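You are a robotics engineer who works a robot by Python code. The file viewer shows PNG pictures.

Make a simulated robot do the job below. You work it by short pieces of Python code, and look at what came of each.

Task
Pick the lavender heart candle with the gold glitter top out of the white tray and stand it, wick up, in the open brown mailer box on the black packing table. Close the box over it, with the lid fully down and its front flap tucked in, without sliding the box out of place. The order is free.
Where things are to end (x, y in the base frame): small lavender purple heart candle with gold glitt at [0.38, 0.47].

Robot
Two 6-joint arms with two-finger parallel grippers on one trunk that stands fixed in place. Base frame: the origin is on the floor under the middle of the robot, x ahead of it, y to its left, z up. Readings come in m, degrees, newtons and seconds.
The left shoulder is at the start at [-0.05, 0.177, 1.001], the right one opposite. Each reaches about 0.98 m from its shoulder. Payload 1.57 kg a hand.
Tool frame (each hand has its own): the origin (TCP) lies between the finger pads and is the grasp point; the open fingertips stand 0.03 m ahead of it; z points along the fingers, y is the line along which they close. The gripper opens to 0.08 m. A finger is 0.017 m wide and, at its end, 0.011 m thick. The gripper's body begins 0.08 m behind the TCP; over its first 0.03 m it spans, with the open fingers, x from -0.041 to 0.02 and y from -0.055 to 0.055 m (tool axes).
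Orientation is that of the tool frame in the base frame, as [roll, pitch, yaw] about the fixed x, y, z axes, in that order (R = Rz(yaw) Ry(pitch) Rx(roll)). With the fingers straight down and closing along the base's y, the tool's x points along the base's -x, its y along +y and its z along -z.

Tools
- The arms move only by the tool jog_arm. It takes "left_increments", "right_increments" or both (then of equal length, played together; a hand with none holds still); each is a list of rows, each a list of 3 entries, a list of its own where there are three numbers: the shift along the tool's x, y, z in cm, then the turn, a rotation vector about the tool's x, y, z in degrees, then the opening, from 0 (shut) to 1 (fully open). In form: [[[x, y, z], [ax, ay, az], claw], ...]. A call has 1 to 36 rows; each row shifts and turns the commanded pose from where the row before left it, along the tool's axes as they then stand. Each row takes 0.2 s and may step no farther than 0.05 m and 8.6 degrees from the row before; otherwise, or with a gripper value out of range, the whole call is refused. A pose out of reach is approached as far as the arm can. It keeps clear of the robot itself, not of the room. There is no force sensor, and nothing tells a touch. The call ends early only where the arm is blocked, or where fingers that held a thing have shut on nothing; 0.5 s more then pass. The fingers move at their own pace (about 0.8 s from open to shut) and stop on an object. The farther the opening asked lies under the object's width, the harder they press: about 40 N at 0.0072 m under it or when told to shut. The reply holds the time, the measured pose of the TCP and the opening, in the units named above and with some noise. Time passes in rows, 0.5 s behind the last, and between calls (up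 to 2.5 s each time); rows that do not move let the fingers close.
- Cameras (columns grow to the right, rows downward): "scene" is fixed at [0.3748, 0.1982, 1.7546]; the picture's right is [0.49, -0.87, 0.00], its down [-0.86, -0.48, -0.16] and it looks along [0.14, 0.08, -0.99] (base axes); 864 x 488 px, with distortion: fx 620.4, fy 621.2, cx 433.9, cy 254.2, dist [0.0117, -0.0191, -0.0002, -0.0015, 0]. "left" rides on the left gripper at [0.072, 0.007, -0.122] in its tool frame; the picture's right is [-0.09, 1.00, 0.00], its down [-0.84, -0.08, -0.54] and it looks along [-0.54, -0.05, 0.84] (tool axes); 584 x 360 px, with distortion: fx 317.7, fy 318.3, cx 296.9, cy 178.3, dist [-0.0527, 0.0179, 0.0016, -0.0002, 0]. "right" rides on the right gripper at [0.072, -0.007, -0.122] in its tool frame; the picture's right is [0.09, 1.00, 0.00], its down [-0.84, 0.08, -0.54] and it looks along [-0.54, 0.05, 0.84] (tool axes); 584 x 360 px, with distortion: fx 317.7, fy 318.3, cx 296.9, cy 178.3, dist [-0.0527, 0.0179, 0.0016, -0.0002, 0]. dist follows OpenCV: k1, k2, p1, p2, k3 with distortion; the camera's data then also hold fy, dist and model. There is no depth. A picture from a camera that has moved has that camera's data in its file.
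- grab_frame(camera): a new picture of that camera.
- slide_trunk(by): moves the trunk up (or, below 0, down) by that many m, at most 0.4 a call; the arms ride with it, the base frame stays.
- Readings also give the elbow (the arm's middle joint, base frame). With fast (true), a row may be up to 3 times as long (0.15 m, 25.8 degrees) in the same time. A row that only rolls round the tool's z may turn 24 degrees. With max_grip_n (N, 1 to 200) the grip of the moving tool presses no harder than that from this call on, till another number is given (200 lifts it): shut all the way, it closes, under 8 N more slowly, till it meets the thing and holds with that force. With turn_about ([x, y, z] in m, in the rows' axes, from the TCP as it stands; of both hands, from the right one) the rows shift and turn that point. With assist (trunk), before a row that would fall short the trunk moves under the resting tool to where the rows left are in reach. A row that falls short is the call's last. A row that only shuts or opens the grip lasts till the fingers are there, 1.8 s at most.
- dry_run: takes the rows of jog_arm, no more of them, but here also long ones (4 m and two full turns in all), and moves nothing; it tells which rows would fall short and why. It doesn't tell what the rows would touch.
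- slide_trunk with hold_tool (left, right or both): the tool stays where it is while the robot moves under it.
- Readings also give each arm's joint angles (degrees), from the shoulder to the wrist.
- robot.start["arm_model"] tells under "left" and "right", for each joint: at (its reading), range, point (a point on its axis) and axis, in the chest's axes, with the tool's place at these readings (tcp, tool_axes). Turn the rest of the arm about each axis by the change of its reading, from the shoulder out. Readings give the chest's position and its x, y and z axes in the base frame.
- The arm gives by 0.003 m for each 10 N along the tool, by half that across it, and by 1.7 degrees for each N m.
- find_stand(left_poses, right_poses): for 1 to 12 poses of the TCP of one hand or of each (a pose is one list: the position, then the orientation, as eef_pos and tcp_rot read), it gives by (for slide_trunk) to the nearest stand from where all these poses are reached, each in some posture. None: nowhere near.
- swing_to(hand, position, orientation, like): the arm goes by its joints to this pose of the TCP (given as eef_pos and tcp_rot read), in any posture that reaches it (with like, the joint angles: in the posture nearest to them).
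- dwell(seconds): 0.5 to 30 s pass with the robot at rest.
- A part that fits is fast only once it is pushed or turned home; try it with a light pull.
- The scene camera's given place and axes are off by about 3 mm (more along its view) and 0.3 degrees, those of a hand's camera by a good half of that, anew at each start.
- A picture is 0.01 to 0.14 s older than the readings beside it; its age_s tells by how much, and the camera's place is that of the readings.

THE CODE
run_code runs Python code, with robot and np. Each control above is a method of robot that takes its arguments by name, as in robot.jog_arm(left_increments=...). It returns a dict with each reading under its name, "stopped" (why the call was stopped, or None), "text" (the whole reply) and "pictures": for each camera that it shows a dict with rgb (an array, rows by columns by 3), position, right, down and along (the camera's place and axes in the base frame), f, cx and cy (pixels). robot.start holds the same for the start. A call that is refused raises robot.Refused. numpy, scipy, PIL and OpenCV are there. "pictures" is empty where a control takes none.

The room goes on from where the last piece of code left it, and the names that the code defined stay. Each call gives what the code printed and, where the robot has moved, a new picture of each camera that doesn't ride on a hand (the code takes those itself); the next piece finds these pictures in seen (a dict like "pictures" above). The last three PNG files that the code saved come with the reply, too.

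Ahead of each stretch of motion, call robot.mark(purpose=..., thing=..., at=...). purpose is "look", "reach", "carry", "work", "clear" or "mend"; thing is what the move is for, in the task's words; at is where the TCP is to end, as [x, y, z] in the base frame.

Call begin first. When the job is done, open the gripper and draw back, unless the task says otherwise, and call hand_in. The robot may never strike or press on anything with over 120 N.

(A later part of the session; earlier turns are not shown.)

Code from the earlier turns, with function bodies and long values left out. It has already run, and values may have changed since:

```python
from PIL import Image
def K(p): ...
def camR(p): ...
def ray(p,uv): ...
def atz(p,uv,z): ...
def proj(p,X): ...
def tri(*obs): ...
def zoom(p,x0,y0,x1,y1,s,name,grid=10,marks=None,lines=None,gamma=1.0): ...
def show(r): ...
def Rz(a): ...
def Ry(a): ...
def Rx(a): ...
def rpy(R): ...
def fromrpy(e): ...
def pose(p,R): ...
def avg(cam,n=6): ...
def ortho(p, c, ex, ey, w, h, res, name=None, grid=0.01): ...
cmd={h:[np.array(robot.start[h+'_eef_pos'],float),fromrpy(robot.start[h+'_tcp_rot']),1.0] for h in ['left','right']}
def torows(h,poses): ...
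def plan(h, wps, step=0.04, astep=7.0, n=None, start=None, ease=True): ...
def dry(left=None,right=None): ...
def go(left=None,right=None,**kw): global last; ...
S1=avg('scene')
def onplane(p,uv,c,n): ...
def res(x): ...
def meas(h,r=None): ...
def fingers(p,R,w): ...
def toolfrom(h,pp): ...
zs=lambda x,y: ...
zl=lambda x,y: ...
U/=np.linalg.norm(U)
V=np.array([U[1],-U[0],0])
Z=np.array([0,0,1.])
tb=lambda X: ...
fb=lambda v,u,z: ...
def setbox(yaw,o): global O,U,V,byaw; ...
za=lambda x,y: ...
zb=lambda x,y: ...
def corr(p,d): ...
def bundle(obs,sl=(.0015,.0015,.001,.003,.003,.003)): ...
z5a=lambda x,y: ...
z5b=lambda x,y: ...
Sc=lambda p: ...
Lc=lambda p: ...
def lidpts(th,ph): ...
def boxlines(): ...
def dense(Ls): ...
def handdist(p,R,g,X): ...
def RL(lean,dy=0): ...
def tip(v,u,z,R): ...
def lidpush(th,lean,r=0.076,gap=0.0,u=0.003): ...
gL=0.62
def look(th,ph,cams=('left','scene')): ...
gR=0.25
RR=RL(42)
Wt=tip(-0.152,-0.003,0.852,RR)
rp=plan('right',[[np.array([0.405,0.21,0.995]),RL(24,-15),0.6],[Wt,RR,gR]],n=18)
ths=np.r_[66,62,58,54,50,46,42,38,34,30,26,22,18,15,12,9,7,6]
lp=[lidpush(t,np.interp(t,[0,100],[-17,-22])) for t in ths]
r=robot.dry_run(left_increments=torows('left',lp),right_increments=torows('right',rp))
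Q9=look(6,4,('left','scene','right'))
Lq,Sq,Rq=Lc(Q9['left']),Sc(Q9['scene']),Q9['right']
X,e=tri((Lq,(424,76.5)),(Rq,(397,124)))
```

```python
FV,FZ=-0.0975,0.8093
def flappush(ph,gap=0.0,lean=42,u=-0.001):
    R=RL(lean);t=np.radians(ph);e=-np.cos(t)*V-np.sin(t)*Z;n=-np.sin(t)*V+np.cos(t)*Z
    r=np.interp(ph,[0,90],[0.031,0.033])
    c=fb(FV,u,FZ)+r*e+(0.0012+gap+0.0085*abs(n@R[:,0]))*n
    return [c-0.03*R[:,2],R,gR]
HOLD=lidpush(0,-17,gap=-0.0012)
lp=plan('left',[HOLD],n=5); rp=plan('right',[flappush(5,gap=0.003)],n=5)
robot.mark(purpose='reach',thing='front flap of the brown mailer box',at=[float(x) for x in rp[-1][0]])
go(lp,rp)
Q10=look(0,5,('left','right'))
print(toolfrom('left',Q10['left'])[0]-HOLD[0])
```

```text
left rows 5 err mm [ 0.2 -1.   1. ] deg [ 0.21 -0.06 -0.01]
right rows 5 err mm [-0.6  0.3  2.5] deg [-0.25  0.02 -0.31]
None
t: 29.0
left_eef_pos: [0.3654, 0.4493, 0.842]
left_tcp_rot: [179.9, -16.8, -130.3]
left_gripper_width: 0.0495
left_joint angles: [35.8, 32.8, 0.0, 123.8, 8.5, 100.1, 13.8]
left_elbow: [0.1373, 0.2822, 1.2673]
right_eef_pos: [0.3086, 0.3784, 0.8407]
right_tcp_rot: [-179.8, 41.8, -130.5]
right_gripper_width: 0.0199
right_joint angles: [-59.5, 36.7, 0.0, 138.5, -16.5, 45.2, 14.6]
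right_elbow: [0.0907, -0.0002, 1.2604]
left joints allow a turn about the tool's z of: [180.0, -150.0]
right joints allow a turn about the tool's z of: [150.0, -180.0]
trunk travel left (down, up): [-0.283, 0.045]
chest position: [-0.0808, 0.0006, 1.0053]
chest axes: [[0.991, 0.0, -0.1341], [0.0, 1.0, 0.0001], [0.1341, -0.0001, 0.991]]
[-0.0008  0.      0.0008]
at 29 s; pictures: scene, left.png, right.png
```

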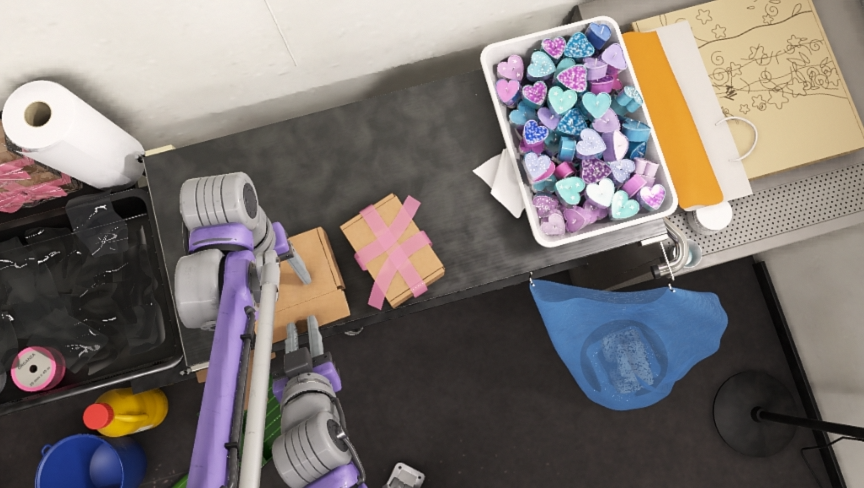

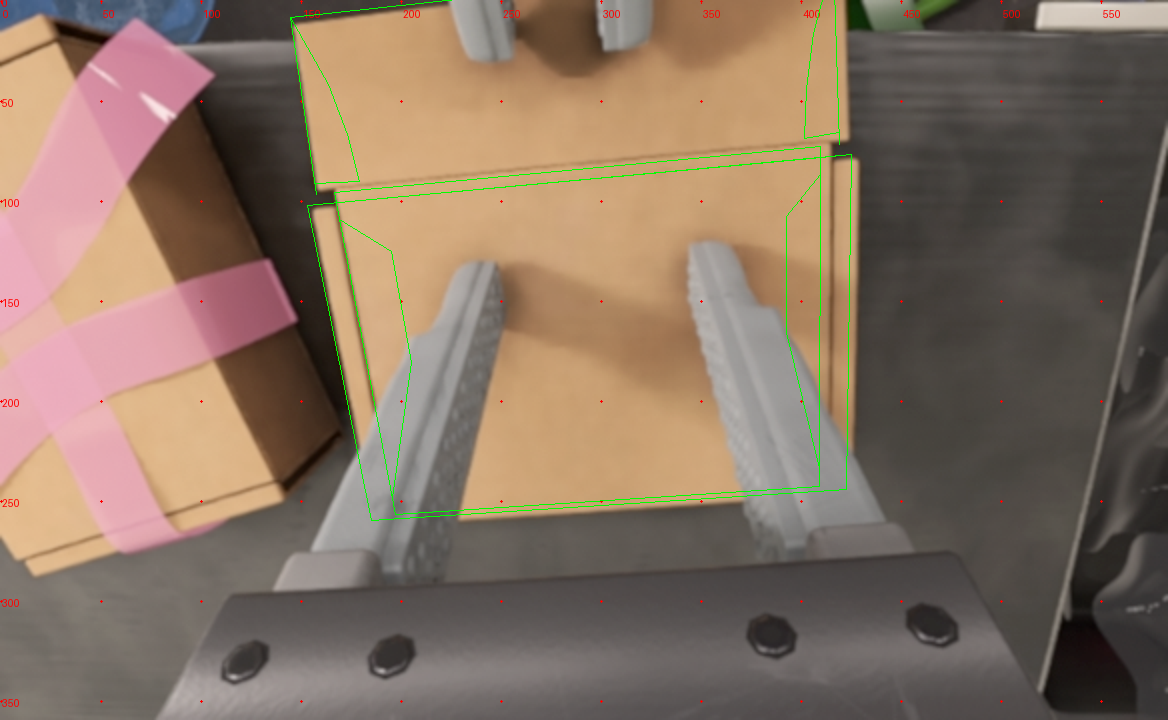

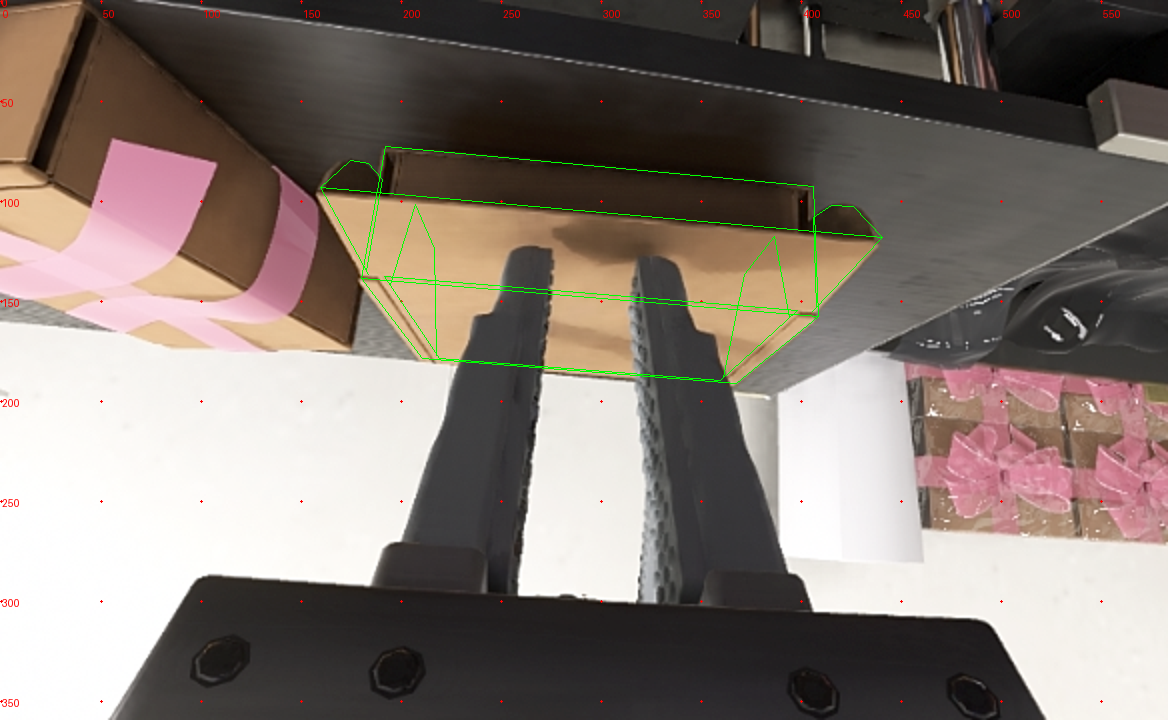

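```python
HOLD=lidpush(0,-17,gap=-0.003)
rp=[flappush(5,gap=0.001),flappush(8),flappush(14),flappush(20),flappush(26),flappush(30)]
robot.mark(purpose='work',thing='front flap of the brown mailer box',at=[float(x) for x in flappush(90)[0]])
go([HOLD]*len(rp),rp)
Q11=look(0,29,('left','right'))
print(toolfrom('left',Q11['left'])[0]-HOLD[0])
```

```text
left rows 6 err mm [-1.2 -1.3  2.6] deg [ 0.21 -0.06 -0.01]
right rows 6 err mm [ 1.  -0.2  0.8] deg [-0.25  0.02 -0.31]
None
t: 30.5
left_eef_pos: [0.364, 0.449, 0.8418]
left_tcp_rot: [179.9, -16.8, -130.3]
left_gripper_width: 0.0495
left_joint angles: [35.8, 32.9, 0.0, 124.0, 8.5, 100.1, 13.7]
left_elbow: [0.1373, 0.2868, 1.2649]
right_eef_pos: [0.3121, 0.3801, 0.8191]
right_tcp_rot: [-179.8, 41.8, -130.5]
right_gripper_width: 0.0199
right_joint angles: [-59.1, 39.8, 0.0, 140.8, -16.1, 45.1, 14.0]
right_elbow: [0.0975, 0.0156, 1.2496]
left joints allow a turn about the tool's z of: [180.0, -150.0]
right joints allow a turn about the tool's z of: [160.0, -180.0]
trunk travel left (down, up): [-0.283, 0.045]
chest position: [-0.0808, 0.0006, 1.0053]
chest axes: [[0.991, 0.0, -0.1341], [0.0, 1.0, 0.0001], [0.1341, -0.0001, 0.991]]
[-0.0007 -0.0018  0.0015]
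at 30 s; pictures: scene, left.png, right.png
```

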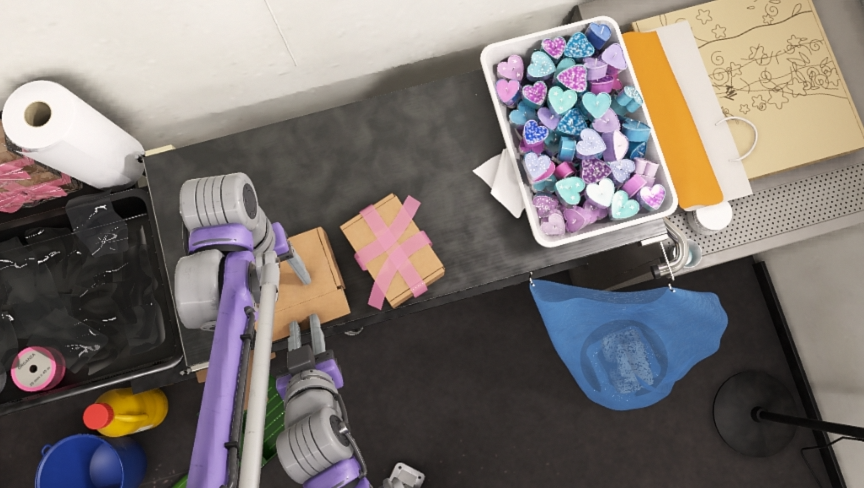

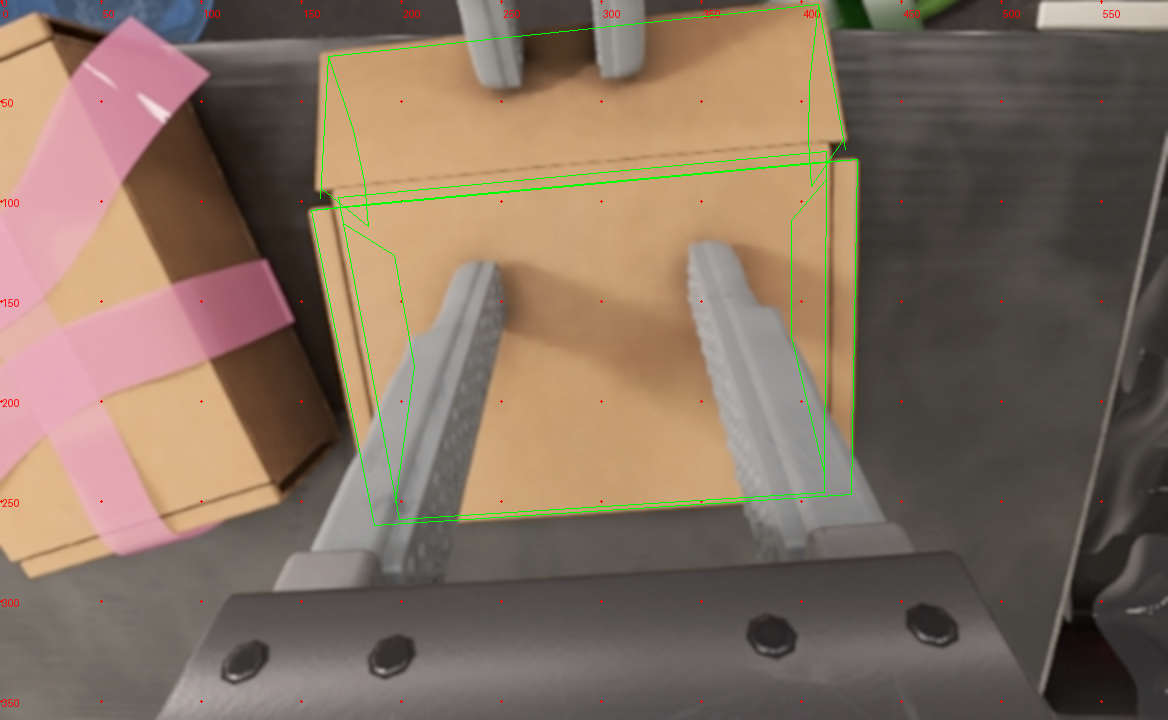

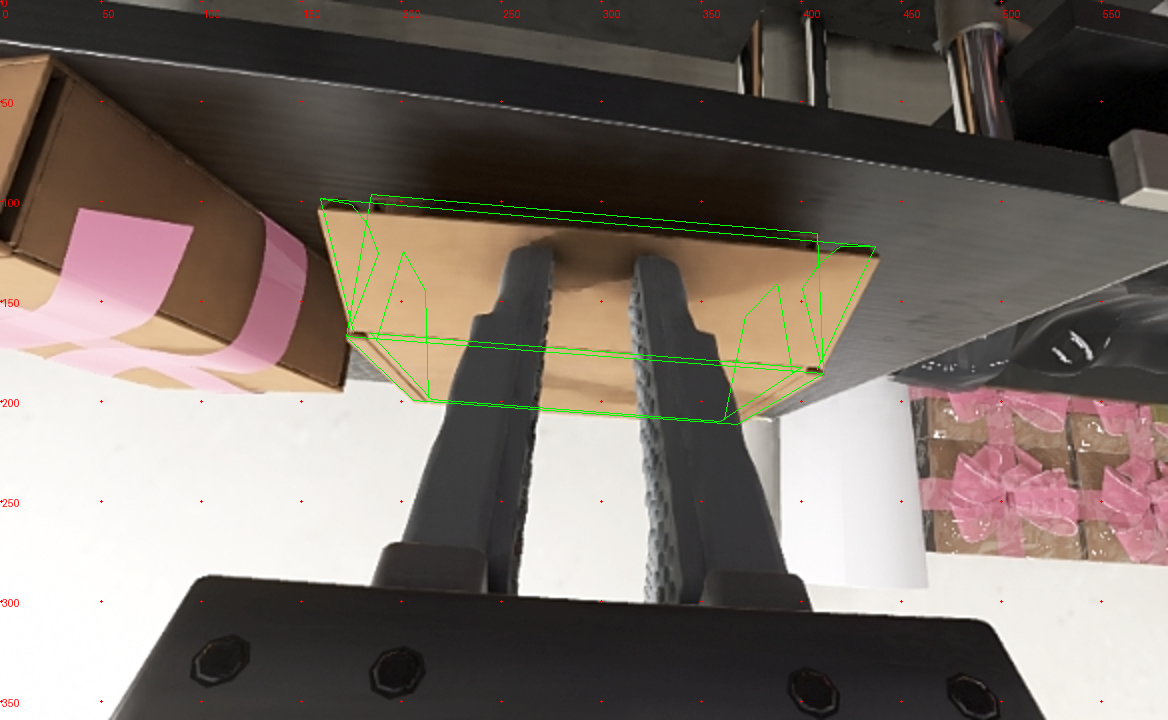

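```python
rp=[flappush(t) for t in (35,43,51,59,67,74,80,85,88,89)]
dry(right=rp)
go(right=rp)
Q12=look(0,88,('left','scene','right'))
print(tb(toolfrom('left',Q12['left'])[0])-tb(HOLD[0]),tb(toolfrom('right',Q12['right'])[0])-tb(rp[-1][0]))
```

```text
dry: every row is in reach
right rows 10 err mm [-0.   1.5 -0.5] deg [-0.25  0.02 -0.31]
None
t: 32.6
left_eef_pos: [0.364, 0.4491, 0.8418]
left_tcp_rot: [179.9, -16.8, -130.3]
left_gripper_width: 0.0495
left_joint angles: [35.8, 32.9, 0.0, 124.0, 8.5, 100.1, 13.7]
left_elbow: [0.1373, 0.2868, 1.2649]
right_eef_pos: [0.3246, 0.3977, 0.7983]
right_tcp_rot: [-179.8, 41.8, -130.5]
right_gripper_width: 0.0199
right_joint angles: [-58.6, 44.5, 0.0, 140.6, -15.6, 45.0, 13.4]
right_elbow: [0.104, 0.0284, 1.2258]
right joints allow a turn about the tool's z of: [160.0, -180.0]
trunk travel left (down, up): [-0.283, 0.045]
chest position: [-0.0808, 0.0006, 1.0053]
chest axes: [[0.991, 0.0, -0.1341], [0.0, 1.0, 0.0001], [0.1341, -0.0001, 0.991]]
[-0.0018 -0.0006  0.0015] [0.0014 0.0007 0.0029]
at 33 s; pictures: scene, left.png, scene.png, right.png
```

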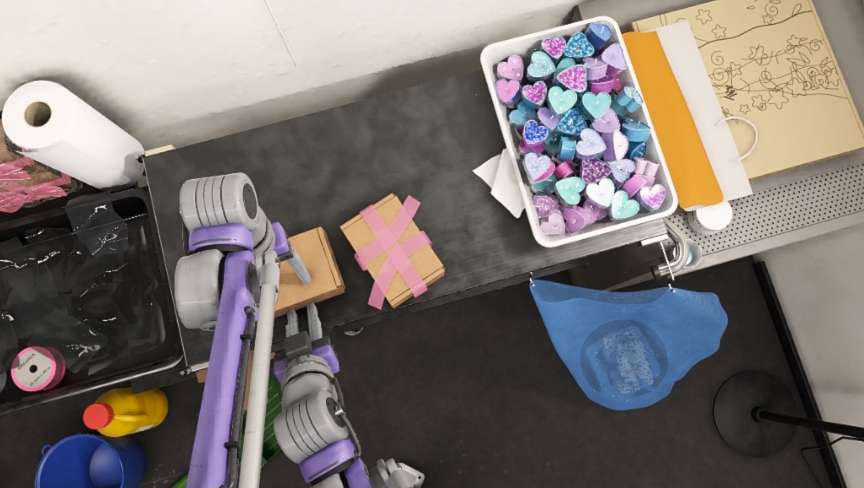

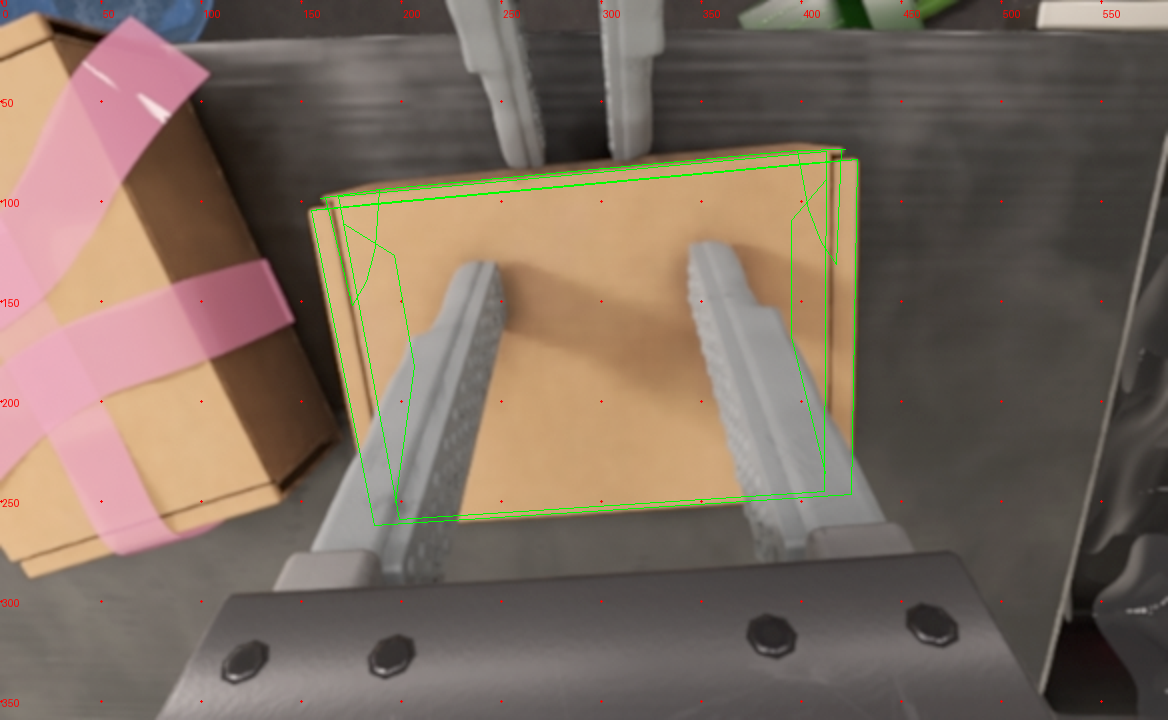

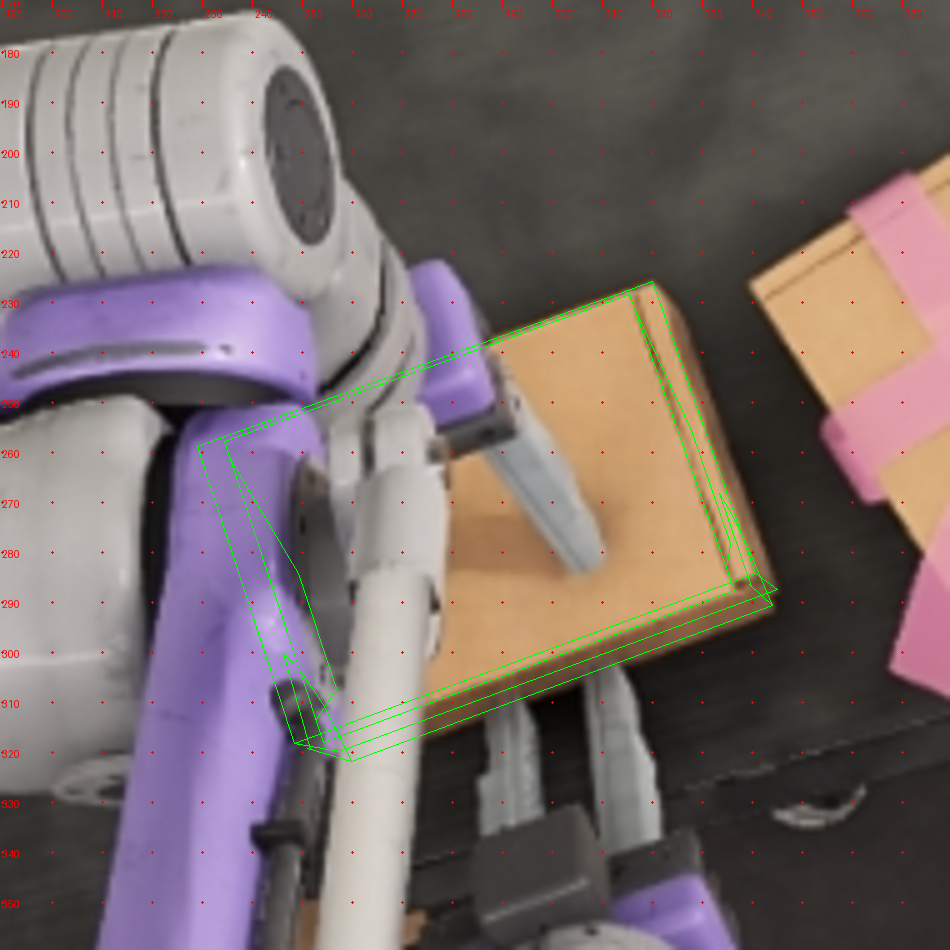

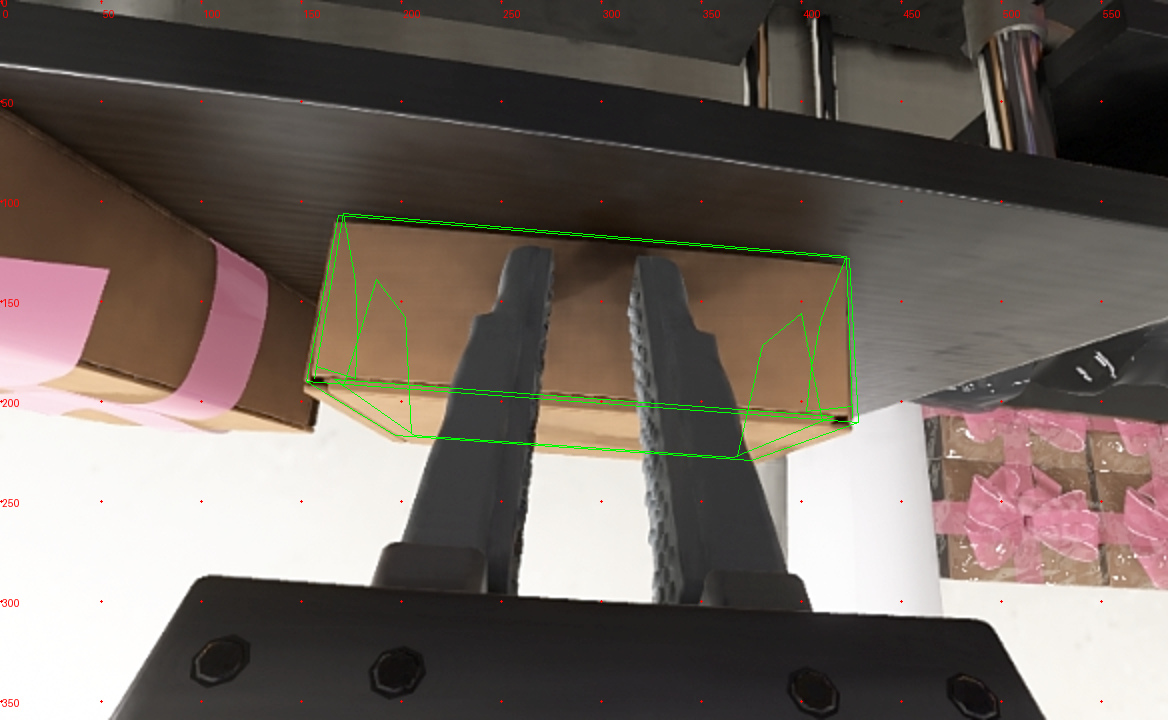

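```python
rp=[flappush(90,gap=g) for g in (-0.001,-0.002,-0.003,-0.0033)]
go(right=rp)
Q13={c:avg(c,4) for c in ('left','scene','right')}
print(tb(toolfrom('left',Q13['left'])[0])-tb(HOLD[0]),tb(toolfrom('right',Q13['right'])[0])-tb(rp[-1][0]))
def cmpz(ps,x0,y0,x1,y1,s,name,gamma=0.7):
    ims=[]
    for p in ps:
        zoom(p,x0,y0,x1,y1,s,'/tmp/t.bmp',gamma=gamma);ims.append(np.array(Image.open('/tmp/t.bmp')))
    Image.fromarray(np.concatenate(ims,0)).save(name)
cmpz([Q12['left'],Q13['left']],145,50,440,120,5,'a.png')
cmpz([S1,Q12['scene'],Q13['scene']],270,275,360,320,9,'b.png')
cmpz([Q12['right'],Q13['right']],140,95,440,240,4,'c.png')
```

```text
right rows 4 err mm [ 0.3 -1.2  1.7] deg [-0.25  0.02 -0.31]
None
t: 33.4
left_eef_pos: [0.3641, 0.4491, 0.8418]
left_tcp_rot: [179.9, -16.8, -130.3]
left_gripper_width: 0.0495
left_joint angles: [35.8, 32.9, 0.0, 124.0, 8.5, 100.1, 13.7]
left_elbow: [0.1373, 0.2868, 1.2649]
right_eef_pos: [0.3274, 0.3979, 0.8003]
right_tcp_rot: [-179.8, 41.8, -130.5]
right_gripper_width: 0.0199
right_joint angles: [-58.5, 44.7, 0.0, 140.2, -15.4, 45.0, 13.2]
right_elbow: [0.1062, 0.0296, 1.226]
right joints allow a turn about the tool's z of: [160.0, -180.0]
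trunk travel left (down, up): [-0.283, 0.045]
chest position: [-0.0808, 0.0005, 1.0053]
chest axes: [[0.991, 0.0, -0.1341], [0.0, 1.0, 0.0002], [0.1341, -0.0002, 0.991]]
[-0.0017 -0.0006  0.0016] [-0.0023 -0.0009  0.0026]
at 33 s; pictures: scene, a.png, b.png, c.png
```

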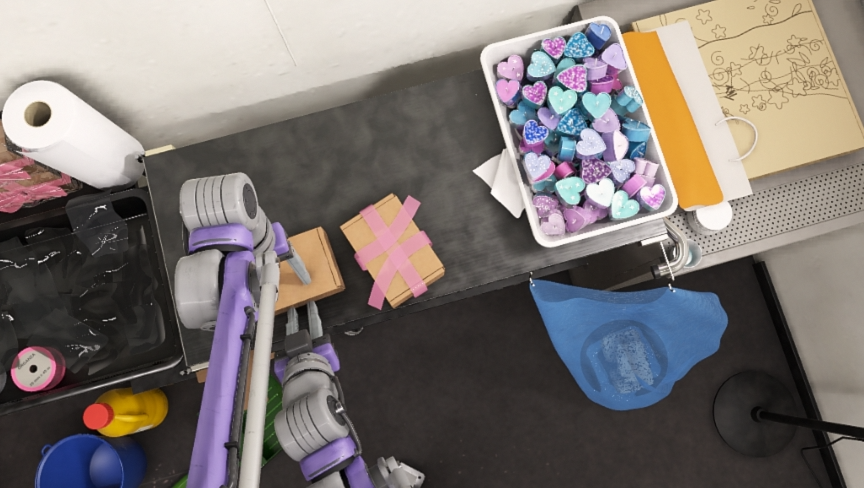

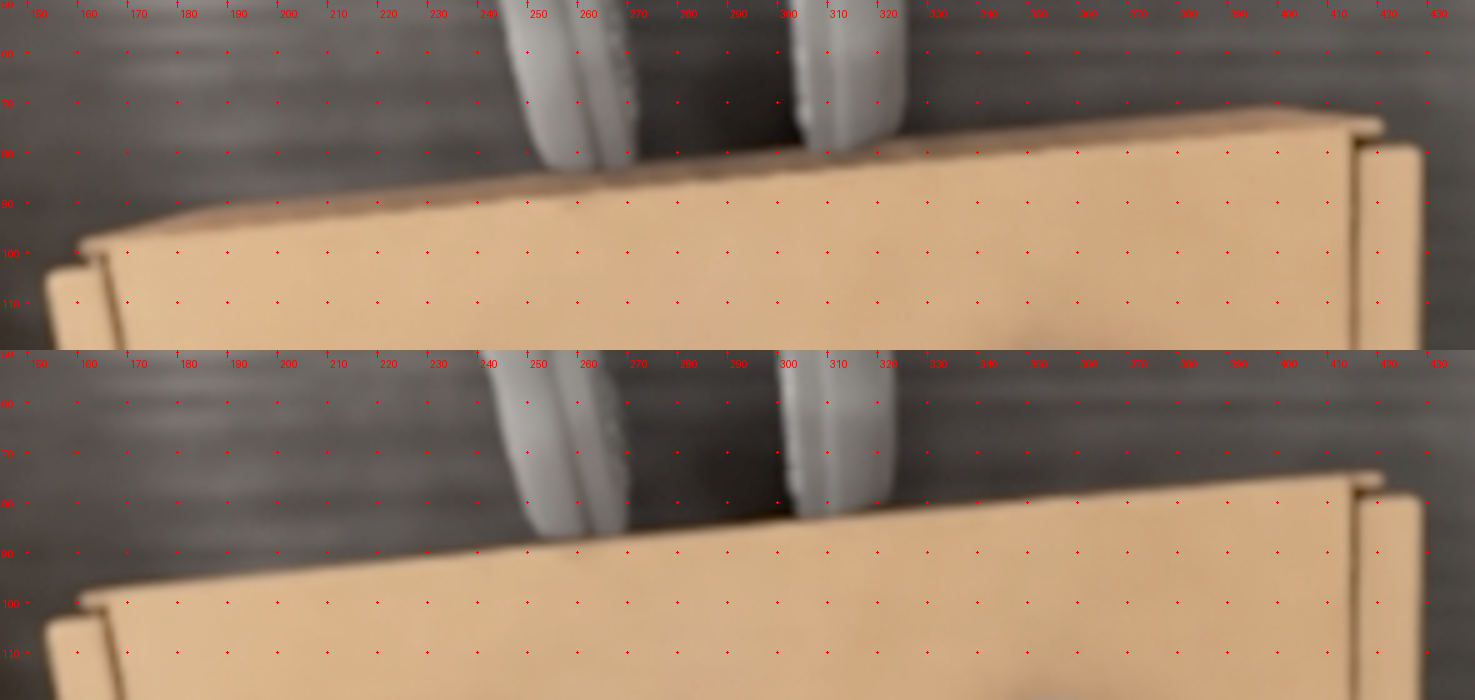

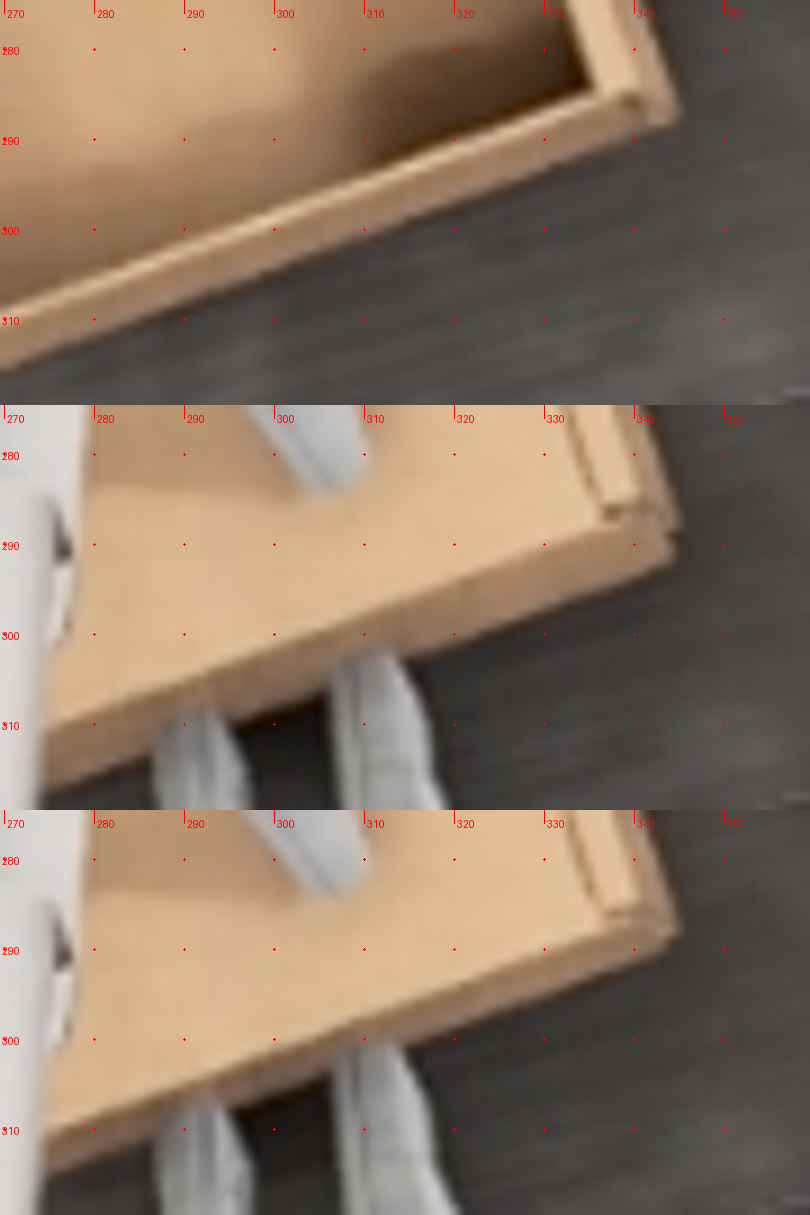

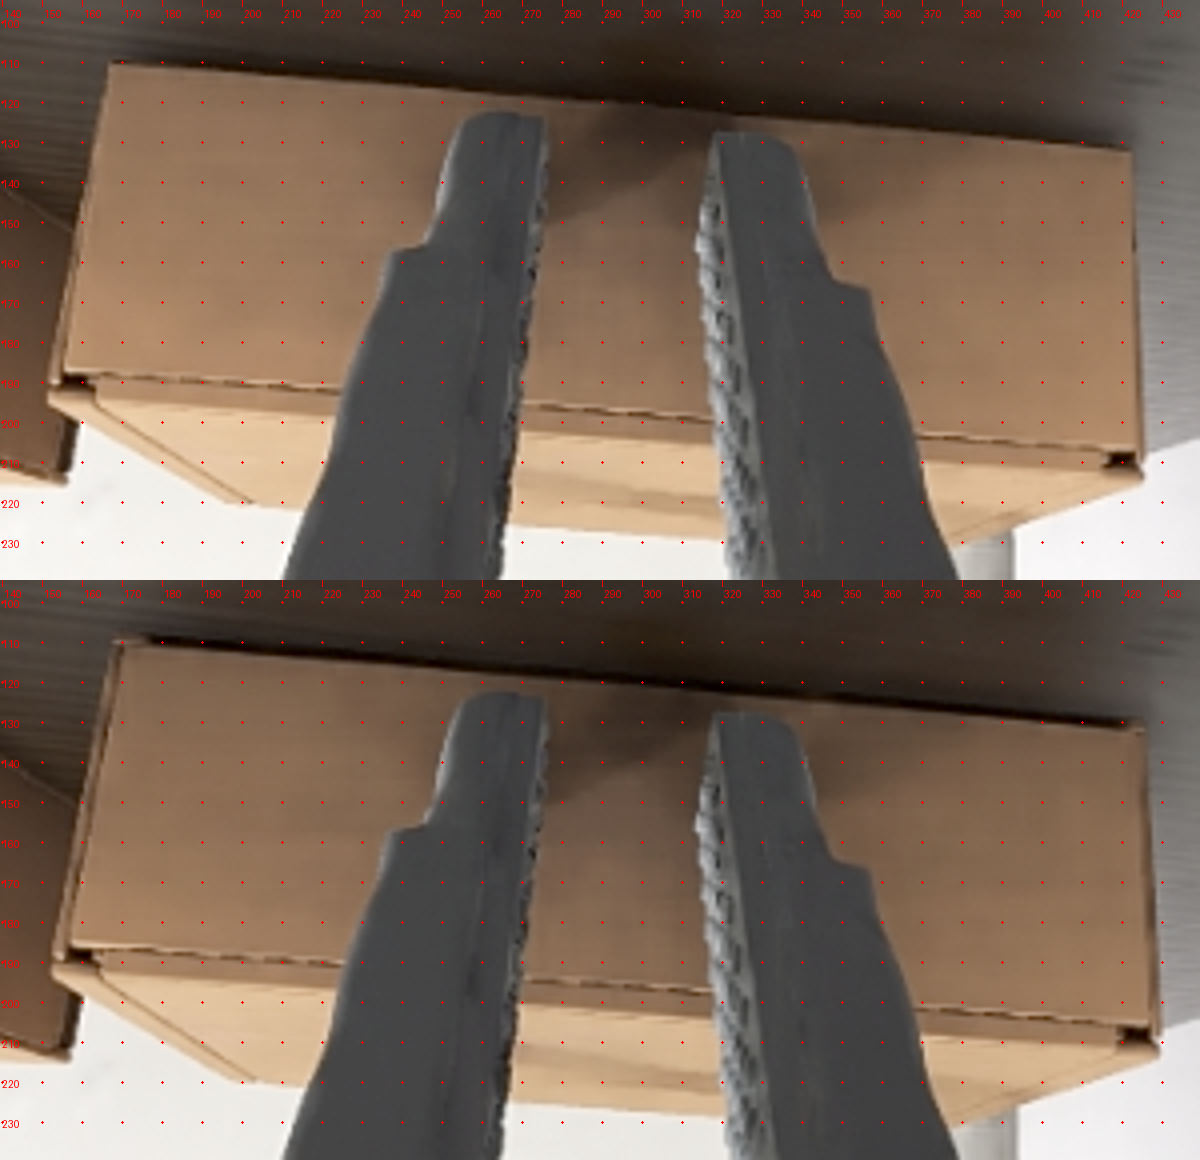

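```python
p0=cmd['right'][0]
rp=plan('right',[[p0-0.02*V+0.004*Z,RR,0.3],[p0-0.085*V-0.03*U+0.06*Z,RR,1.0]],step=0.022)
dry(right=rp)
robot.mark(purpose='clear',thing='front flap of the brown mailer box',at=[float(x) for x in rp[-1][0]])
go(right=rp)
Q14={c:avg(c,4) for c in ('left','scene','right')}
cmpz([Q13['left'],Q14['left']],145,50,440,120,5,'a.png')
cmpz([Q12['scene'],Q13['scene'],Q14['scene']],270,275,360,320,9,'b.png')
zoom(Q14['right'],0,0,584,360,2,'c.png',grid=0,gamma=0.8)
```

```text
dry: every row is in reach
right rows 7 err mm [-0.5 -1.9  0.7] deg [-0.05 -0.06 -0.14]
None
t: 35.3
left_eef_pos: [0.3641, 0.4491, 0.8418]
left_tcp_rot: [179.9, -16.8, -130.3]
left_gripper_width: 0.0495
left_joint angles: [35.8, 32.9, 0.0, 124.0, 8.5, 100.1, 13.7]
left_elbow: [0.1373, 0.2868, 1.2649]
right_eef_pos: [0.2944, 0.313, 0.8593]
right_tcp_rot: [-179.9, 42.0, -130.4]
right_gripper_width: 0.0799
right_joint angles: [-57.1, 27.0, 0.0, 142.1, -14.1, 44.4, 11.3]
right_elbow: [0.0754, -0.0476, 1.2936]
right joints allow a turn about the tool's z of: [160.0, -180.0]
trunk travel left (down, up): [-0.283, 0.045]
chest position: [-0.0808, 0.0006, 1.0053]
chest axes: [[0.991, 0.0, -0.1341], [0.0, 1.0, 0.0001], [0.1341, -0.0001, 0.991]]
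at 35 s; pictures: scene, a.png, b.png, c.png
```

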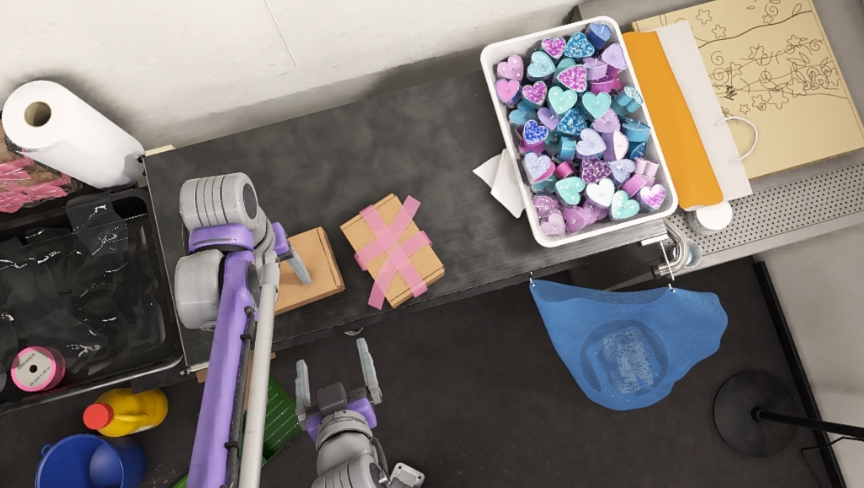

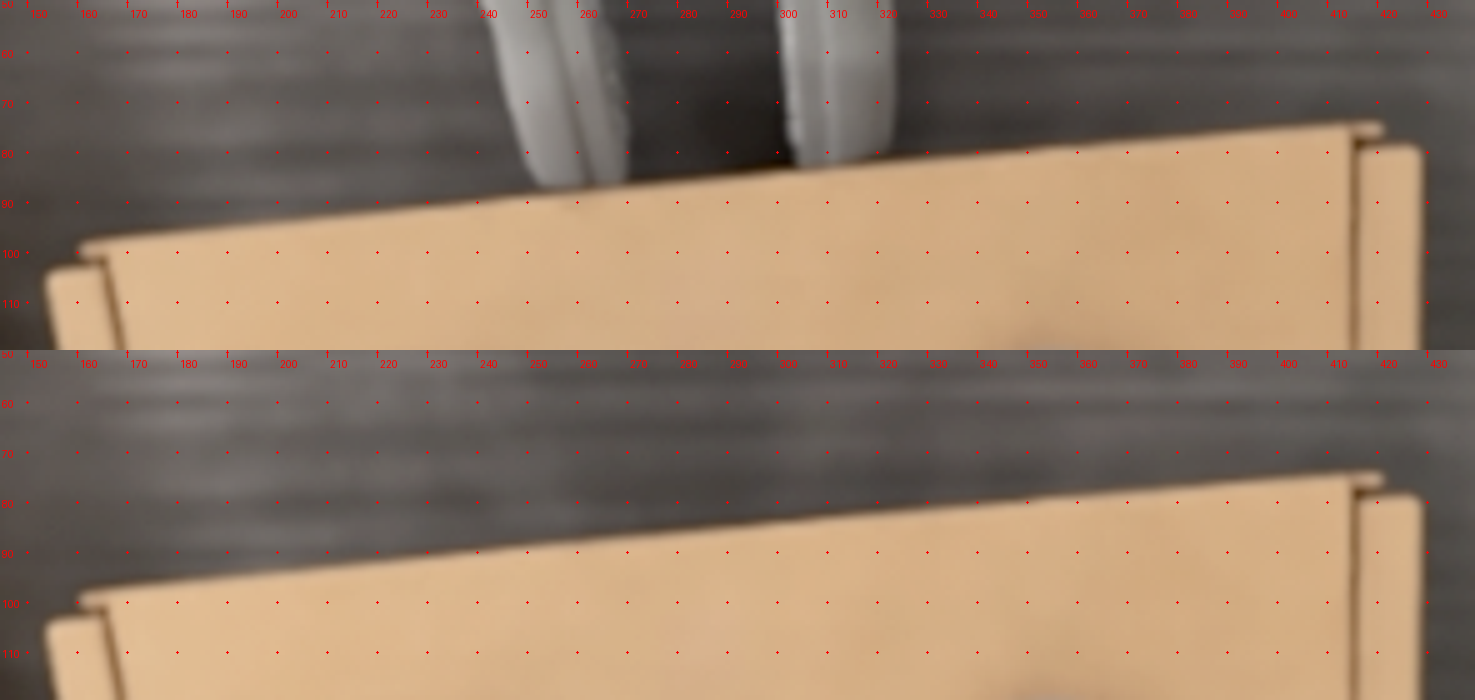

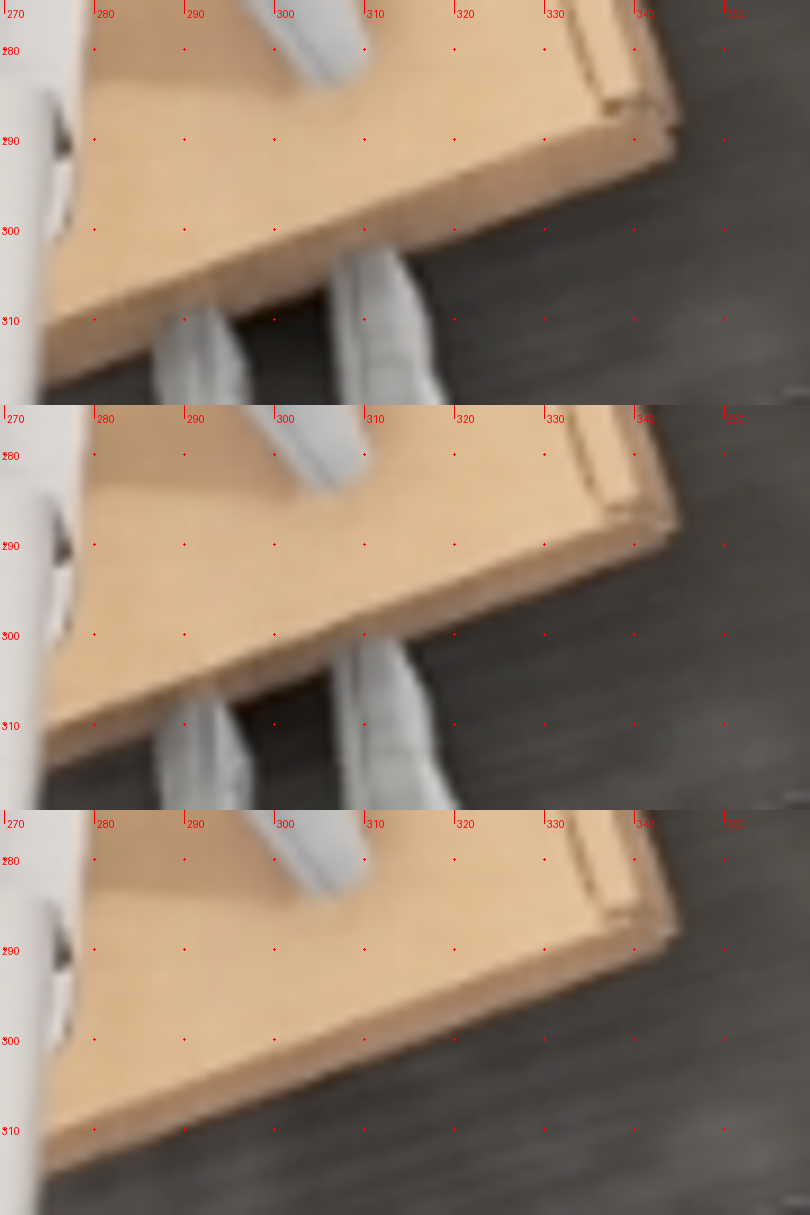

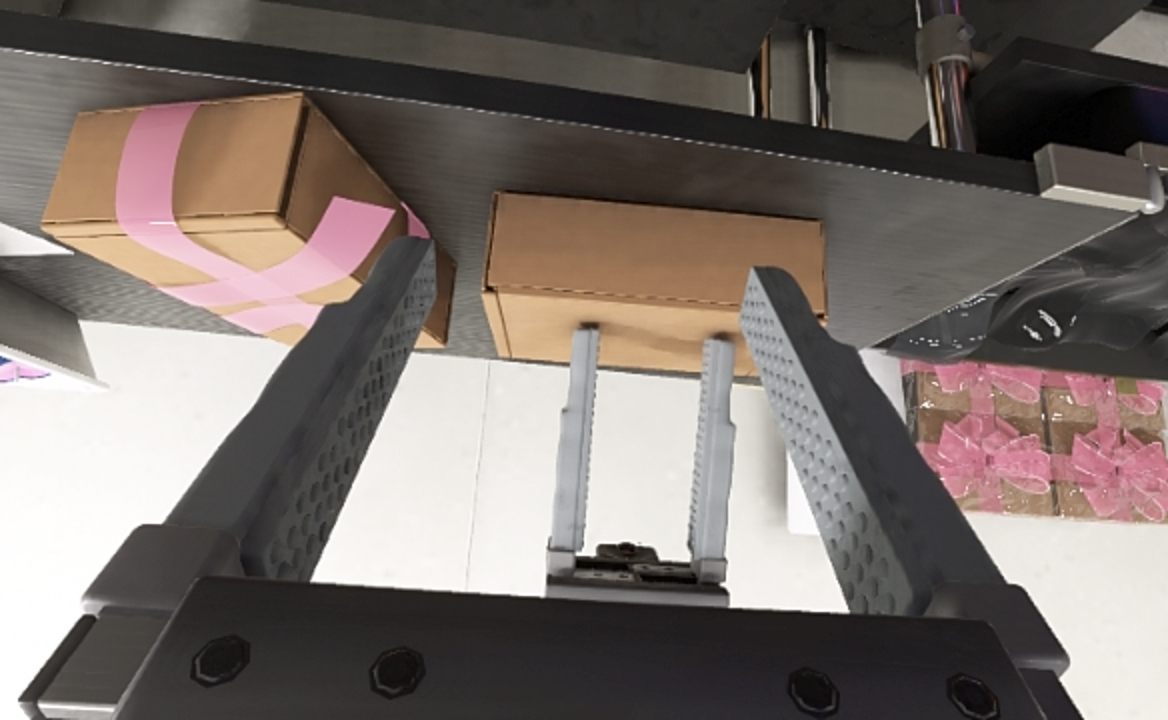

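```python
p0,Rl,_=cmd['left']
lp=plan('left',[[p0+0.025*Z,Rl,gL],[p0+0.125*Z+0.015*U,Rl,1.0]],step=0.024)
dry(lp)
robot.mark(purpose='clear',thing='lid of the brown mailer box',at=[float(x) for x in lp[-1][0]])
go(lp)
Q15={c:avg(c,4) for c in ('left','scene','right')}
cmpz([Q14['right'],Q15['right']],225,85,430,200,5,'a.png')
zoom(Q15['left'],0,0,584,360,2,'b.png',grid=0,lines=[proj(Lc(Q15['left']),l) for l in boxlines()])
cmpz([S1,Q15['scene']],200,10,700,340,2,'c.png',gamma=1)
```

```text
dry: every row is in reach
left rows 7 err mm [-2.3 -0.6  0.7] deg [ 0.12  0.15 -0.04]
None
t: 37.0
left_eef_pos: [0.3515, 0.4594, 0.9649]
left_tcp_rot: [179.8, -17.0, -130.3]
left_gripper_width: 0.0798
left_joint angles: [38.6, 21.8, 0.0, 105.9, 8.0, 100.6, 11.0]
left_elbow: [0.0902, 0.2547, 1.303]
right_eef_pos: [0.2945, 0.3131, 0.8592]
right_tcp_rot: [-179.9, 42.0, -130.4]
right_gripper_width: 0.0799
right_joint angles: [-57.1, 27.0, 0.0, 142.1, -14.1, 44.4, 11.3]
right_elbow: [0.0754, -0.0476, 1.2936]
left joints allow a turn about the tool's z of: [180.0, -160.0]
trunk travel left (down, up): [-0.283, 0.045]
chest position: [-0.0807, 0.0006, 1.0053]
chest axes: [[0.991, 0.0, -0.1342], [0.0, 1.0, 0.0001], [0.1342, -0.0001, 0.991]]
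at 37 s; pictures: scene, a.png, b.png, c.png
```

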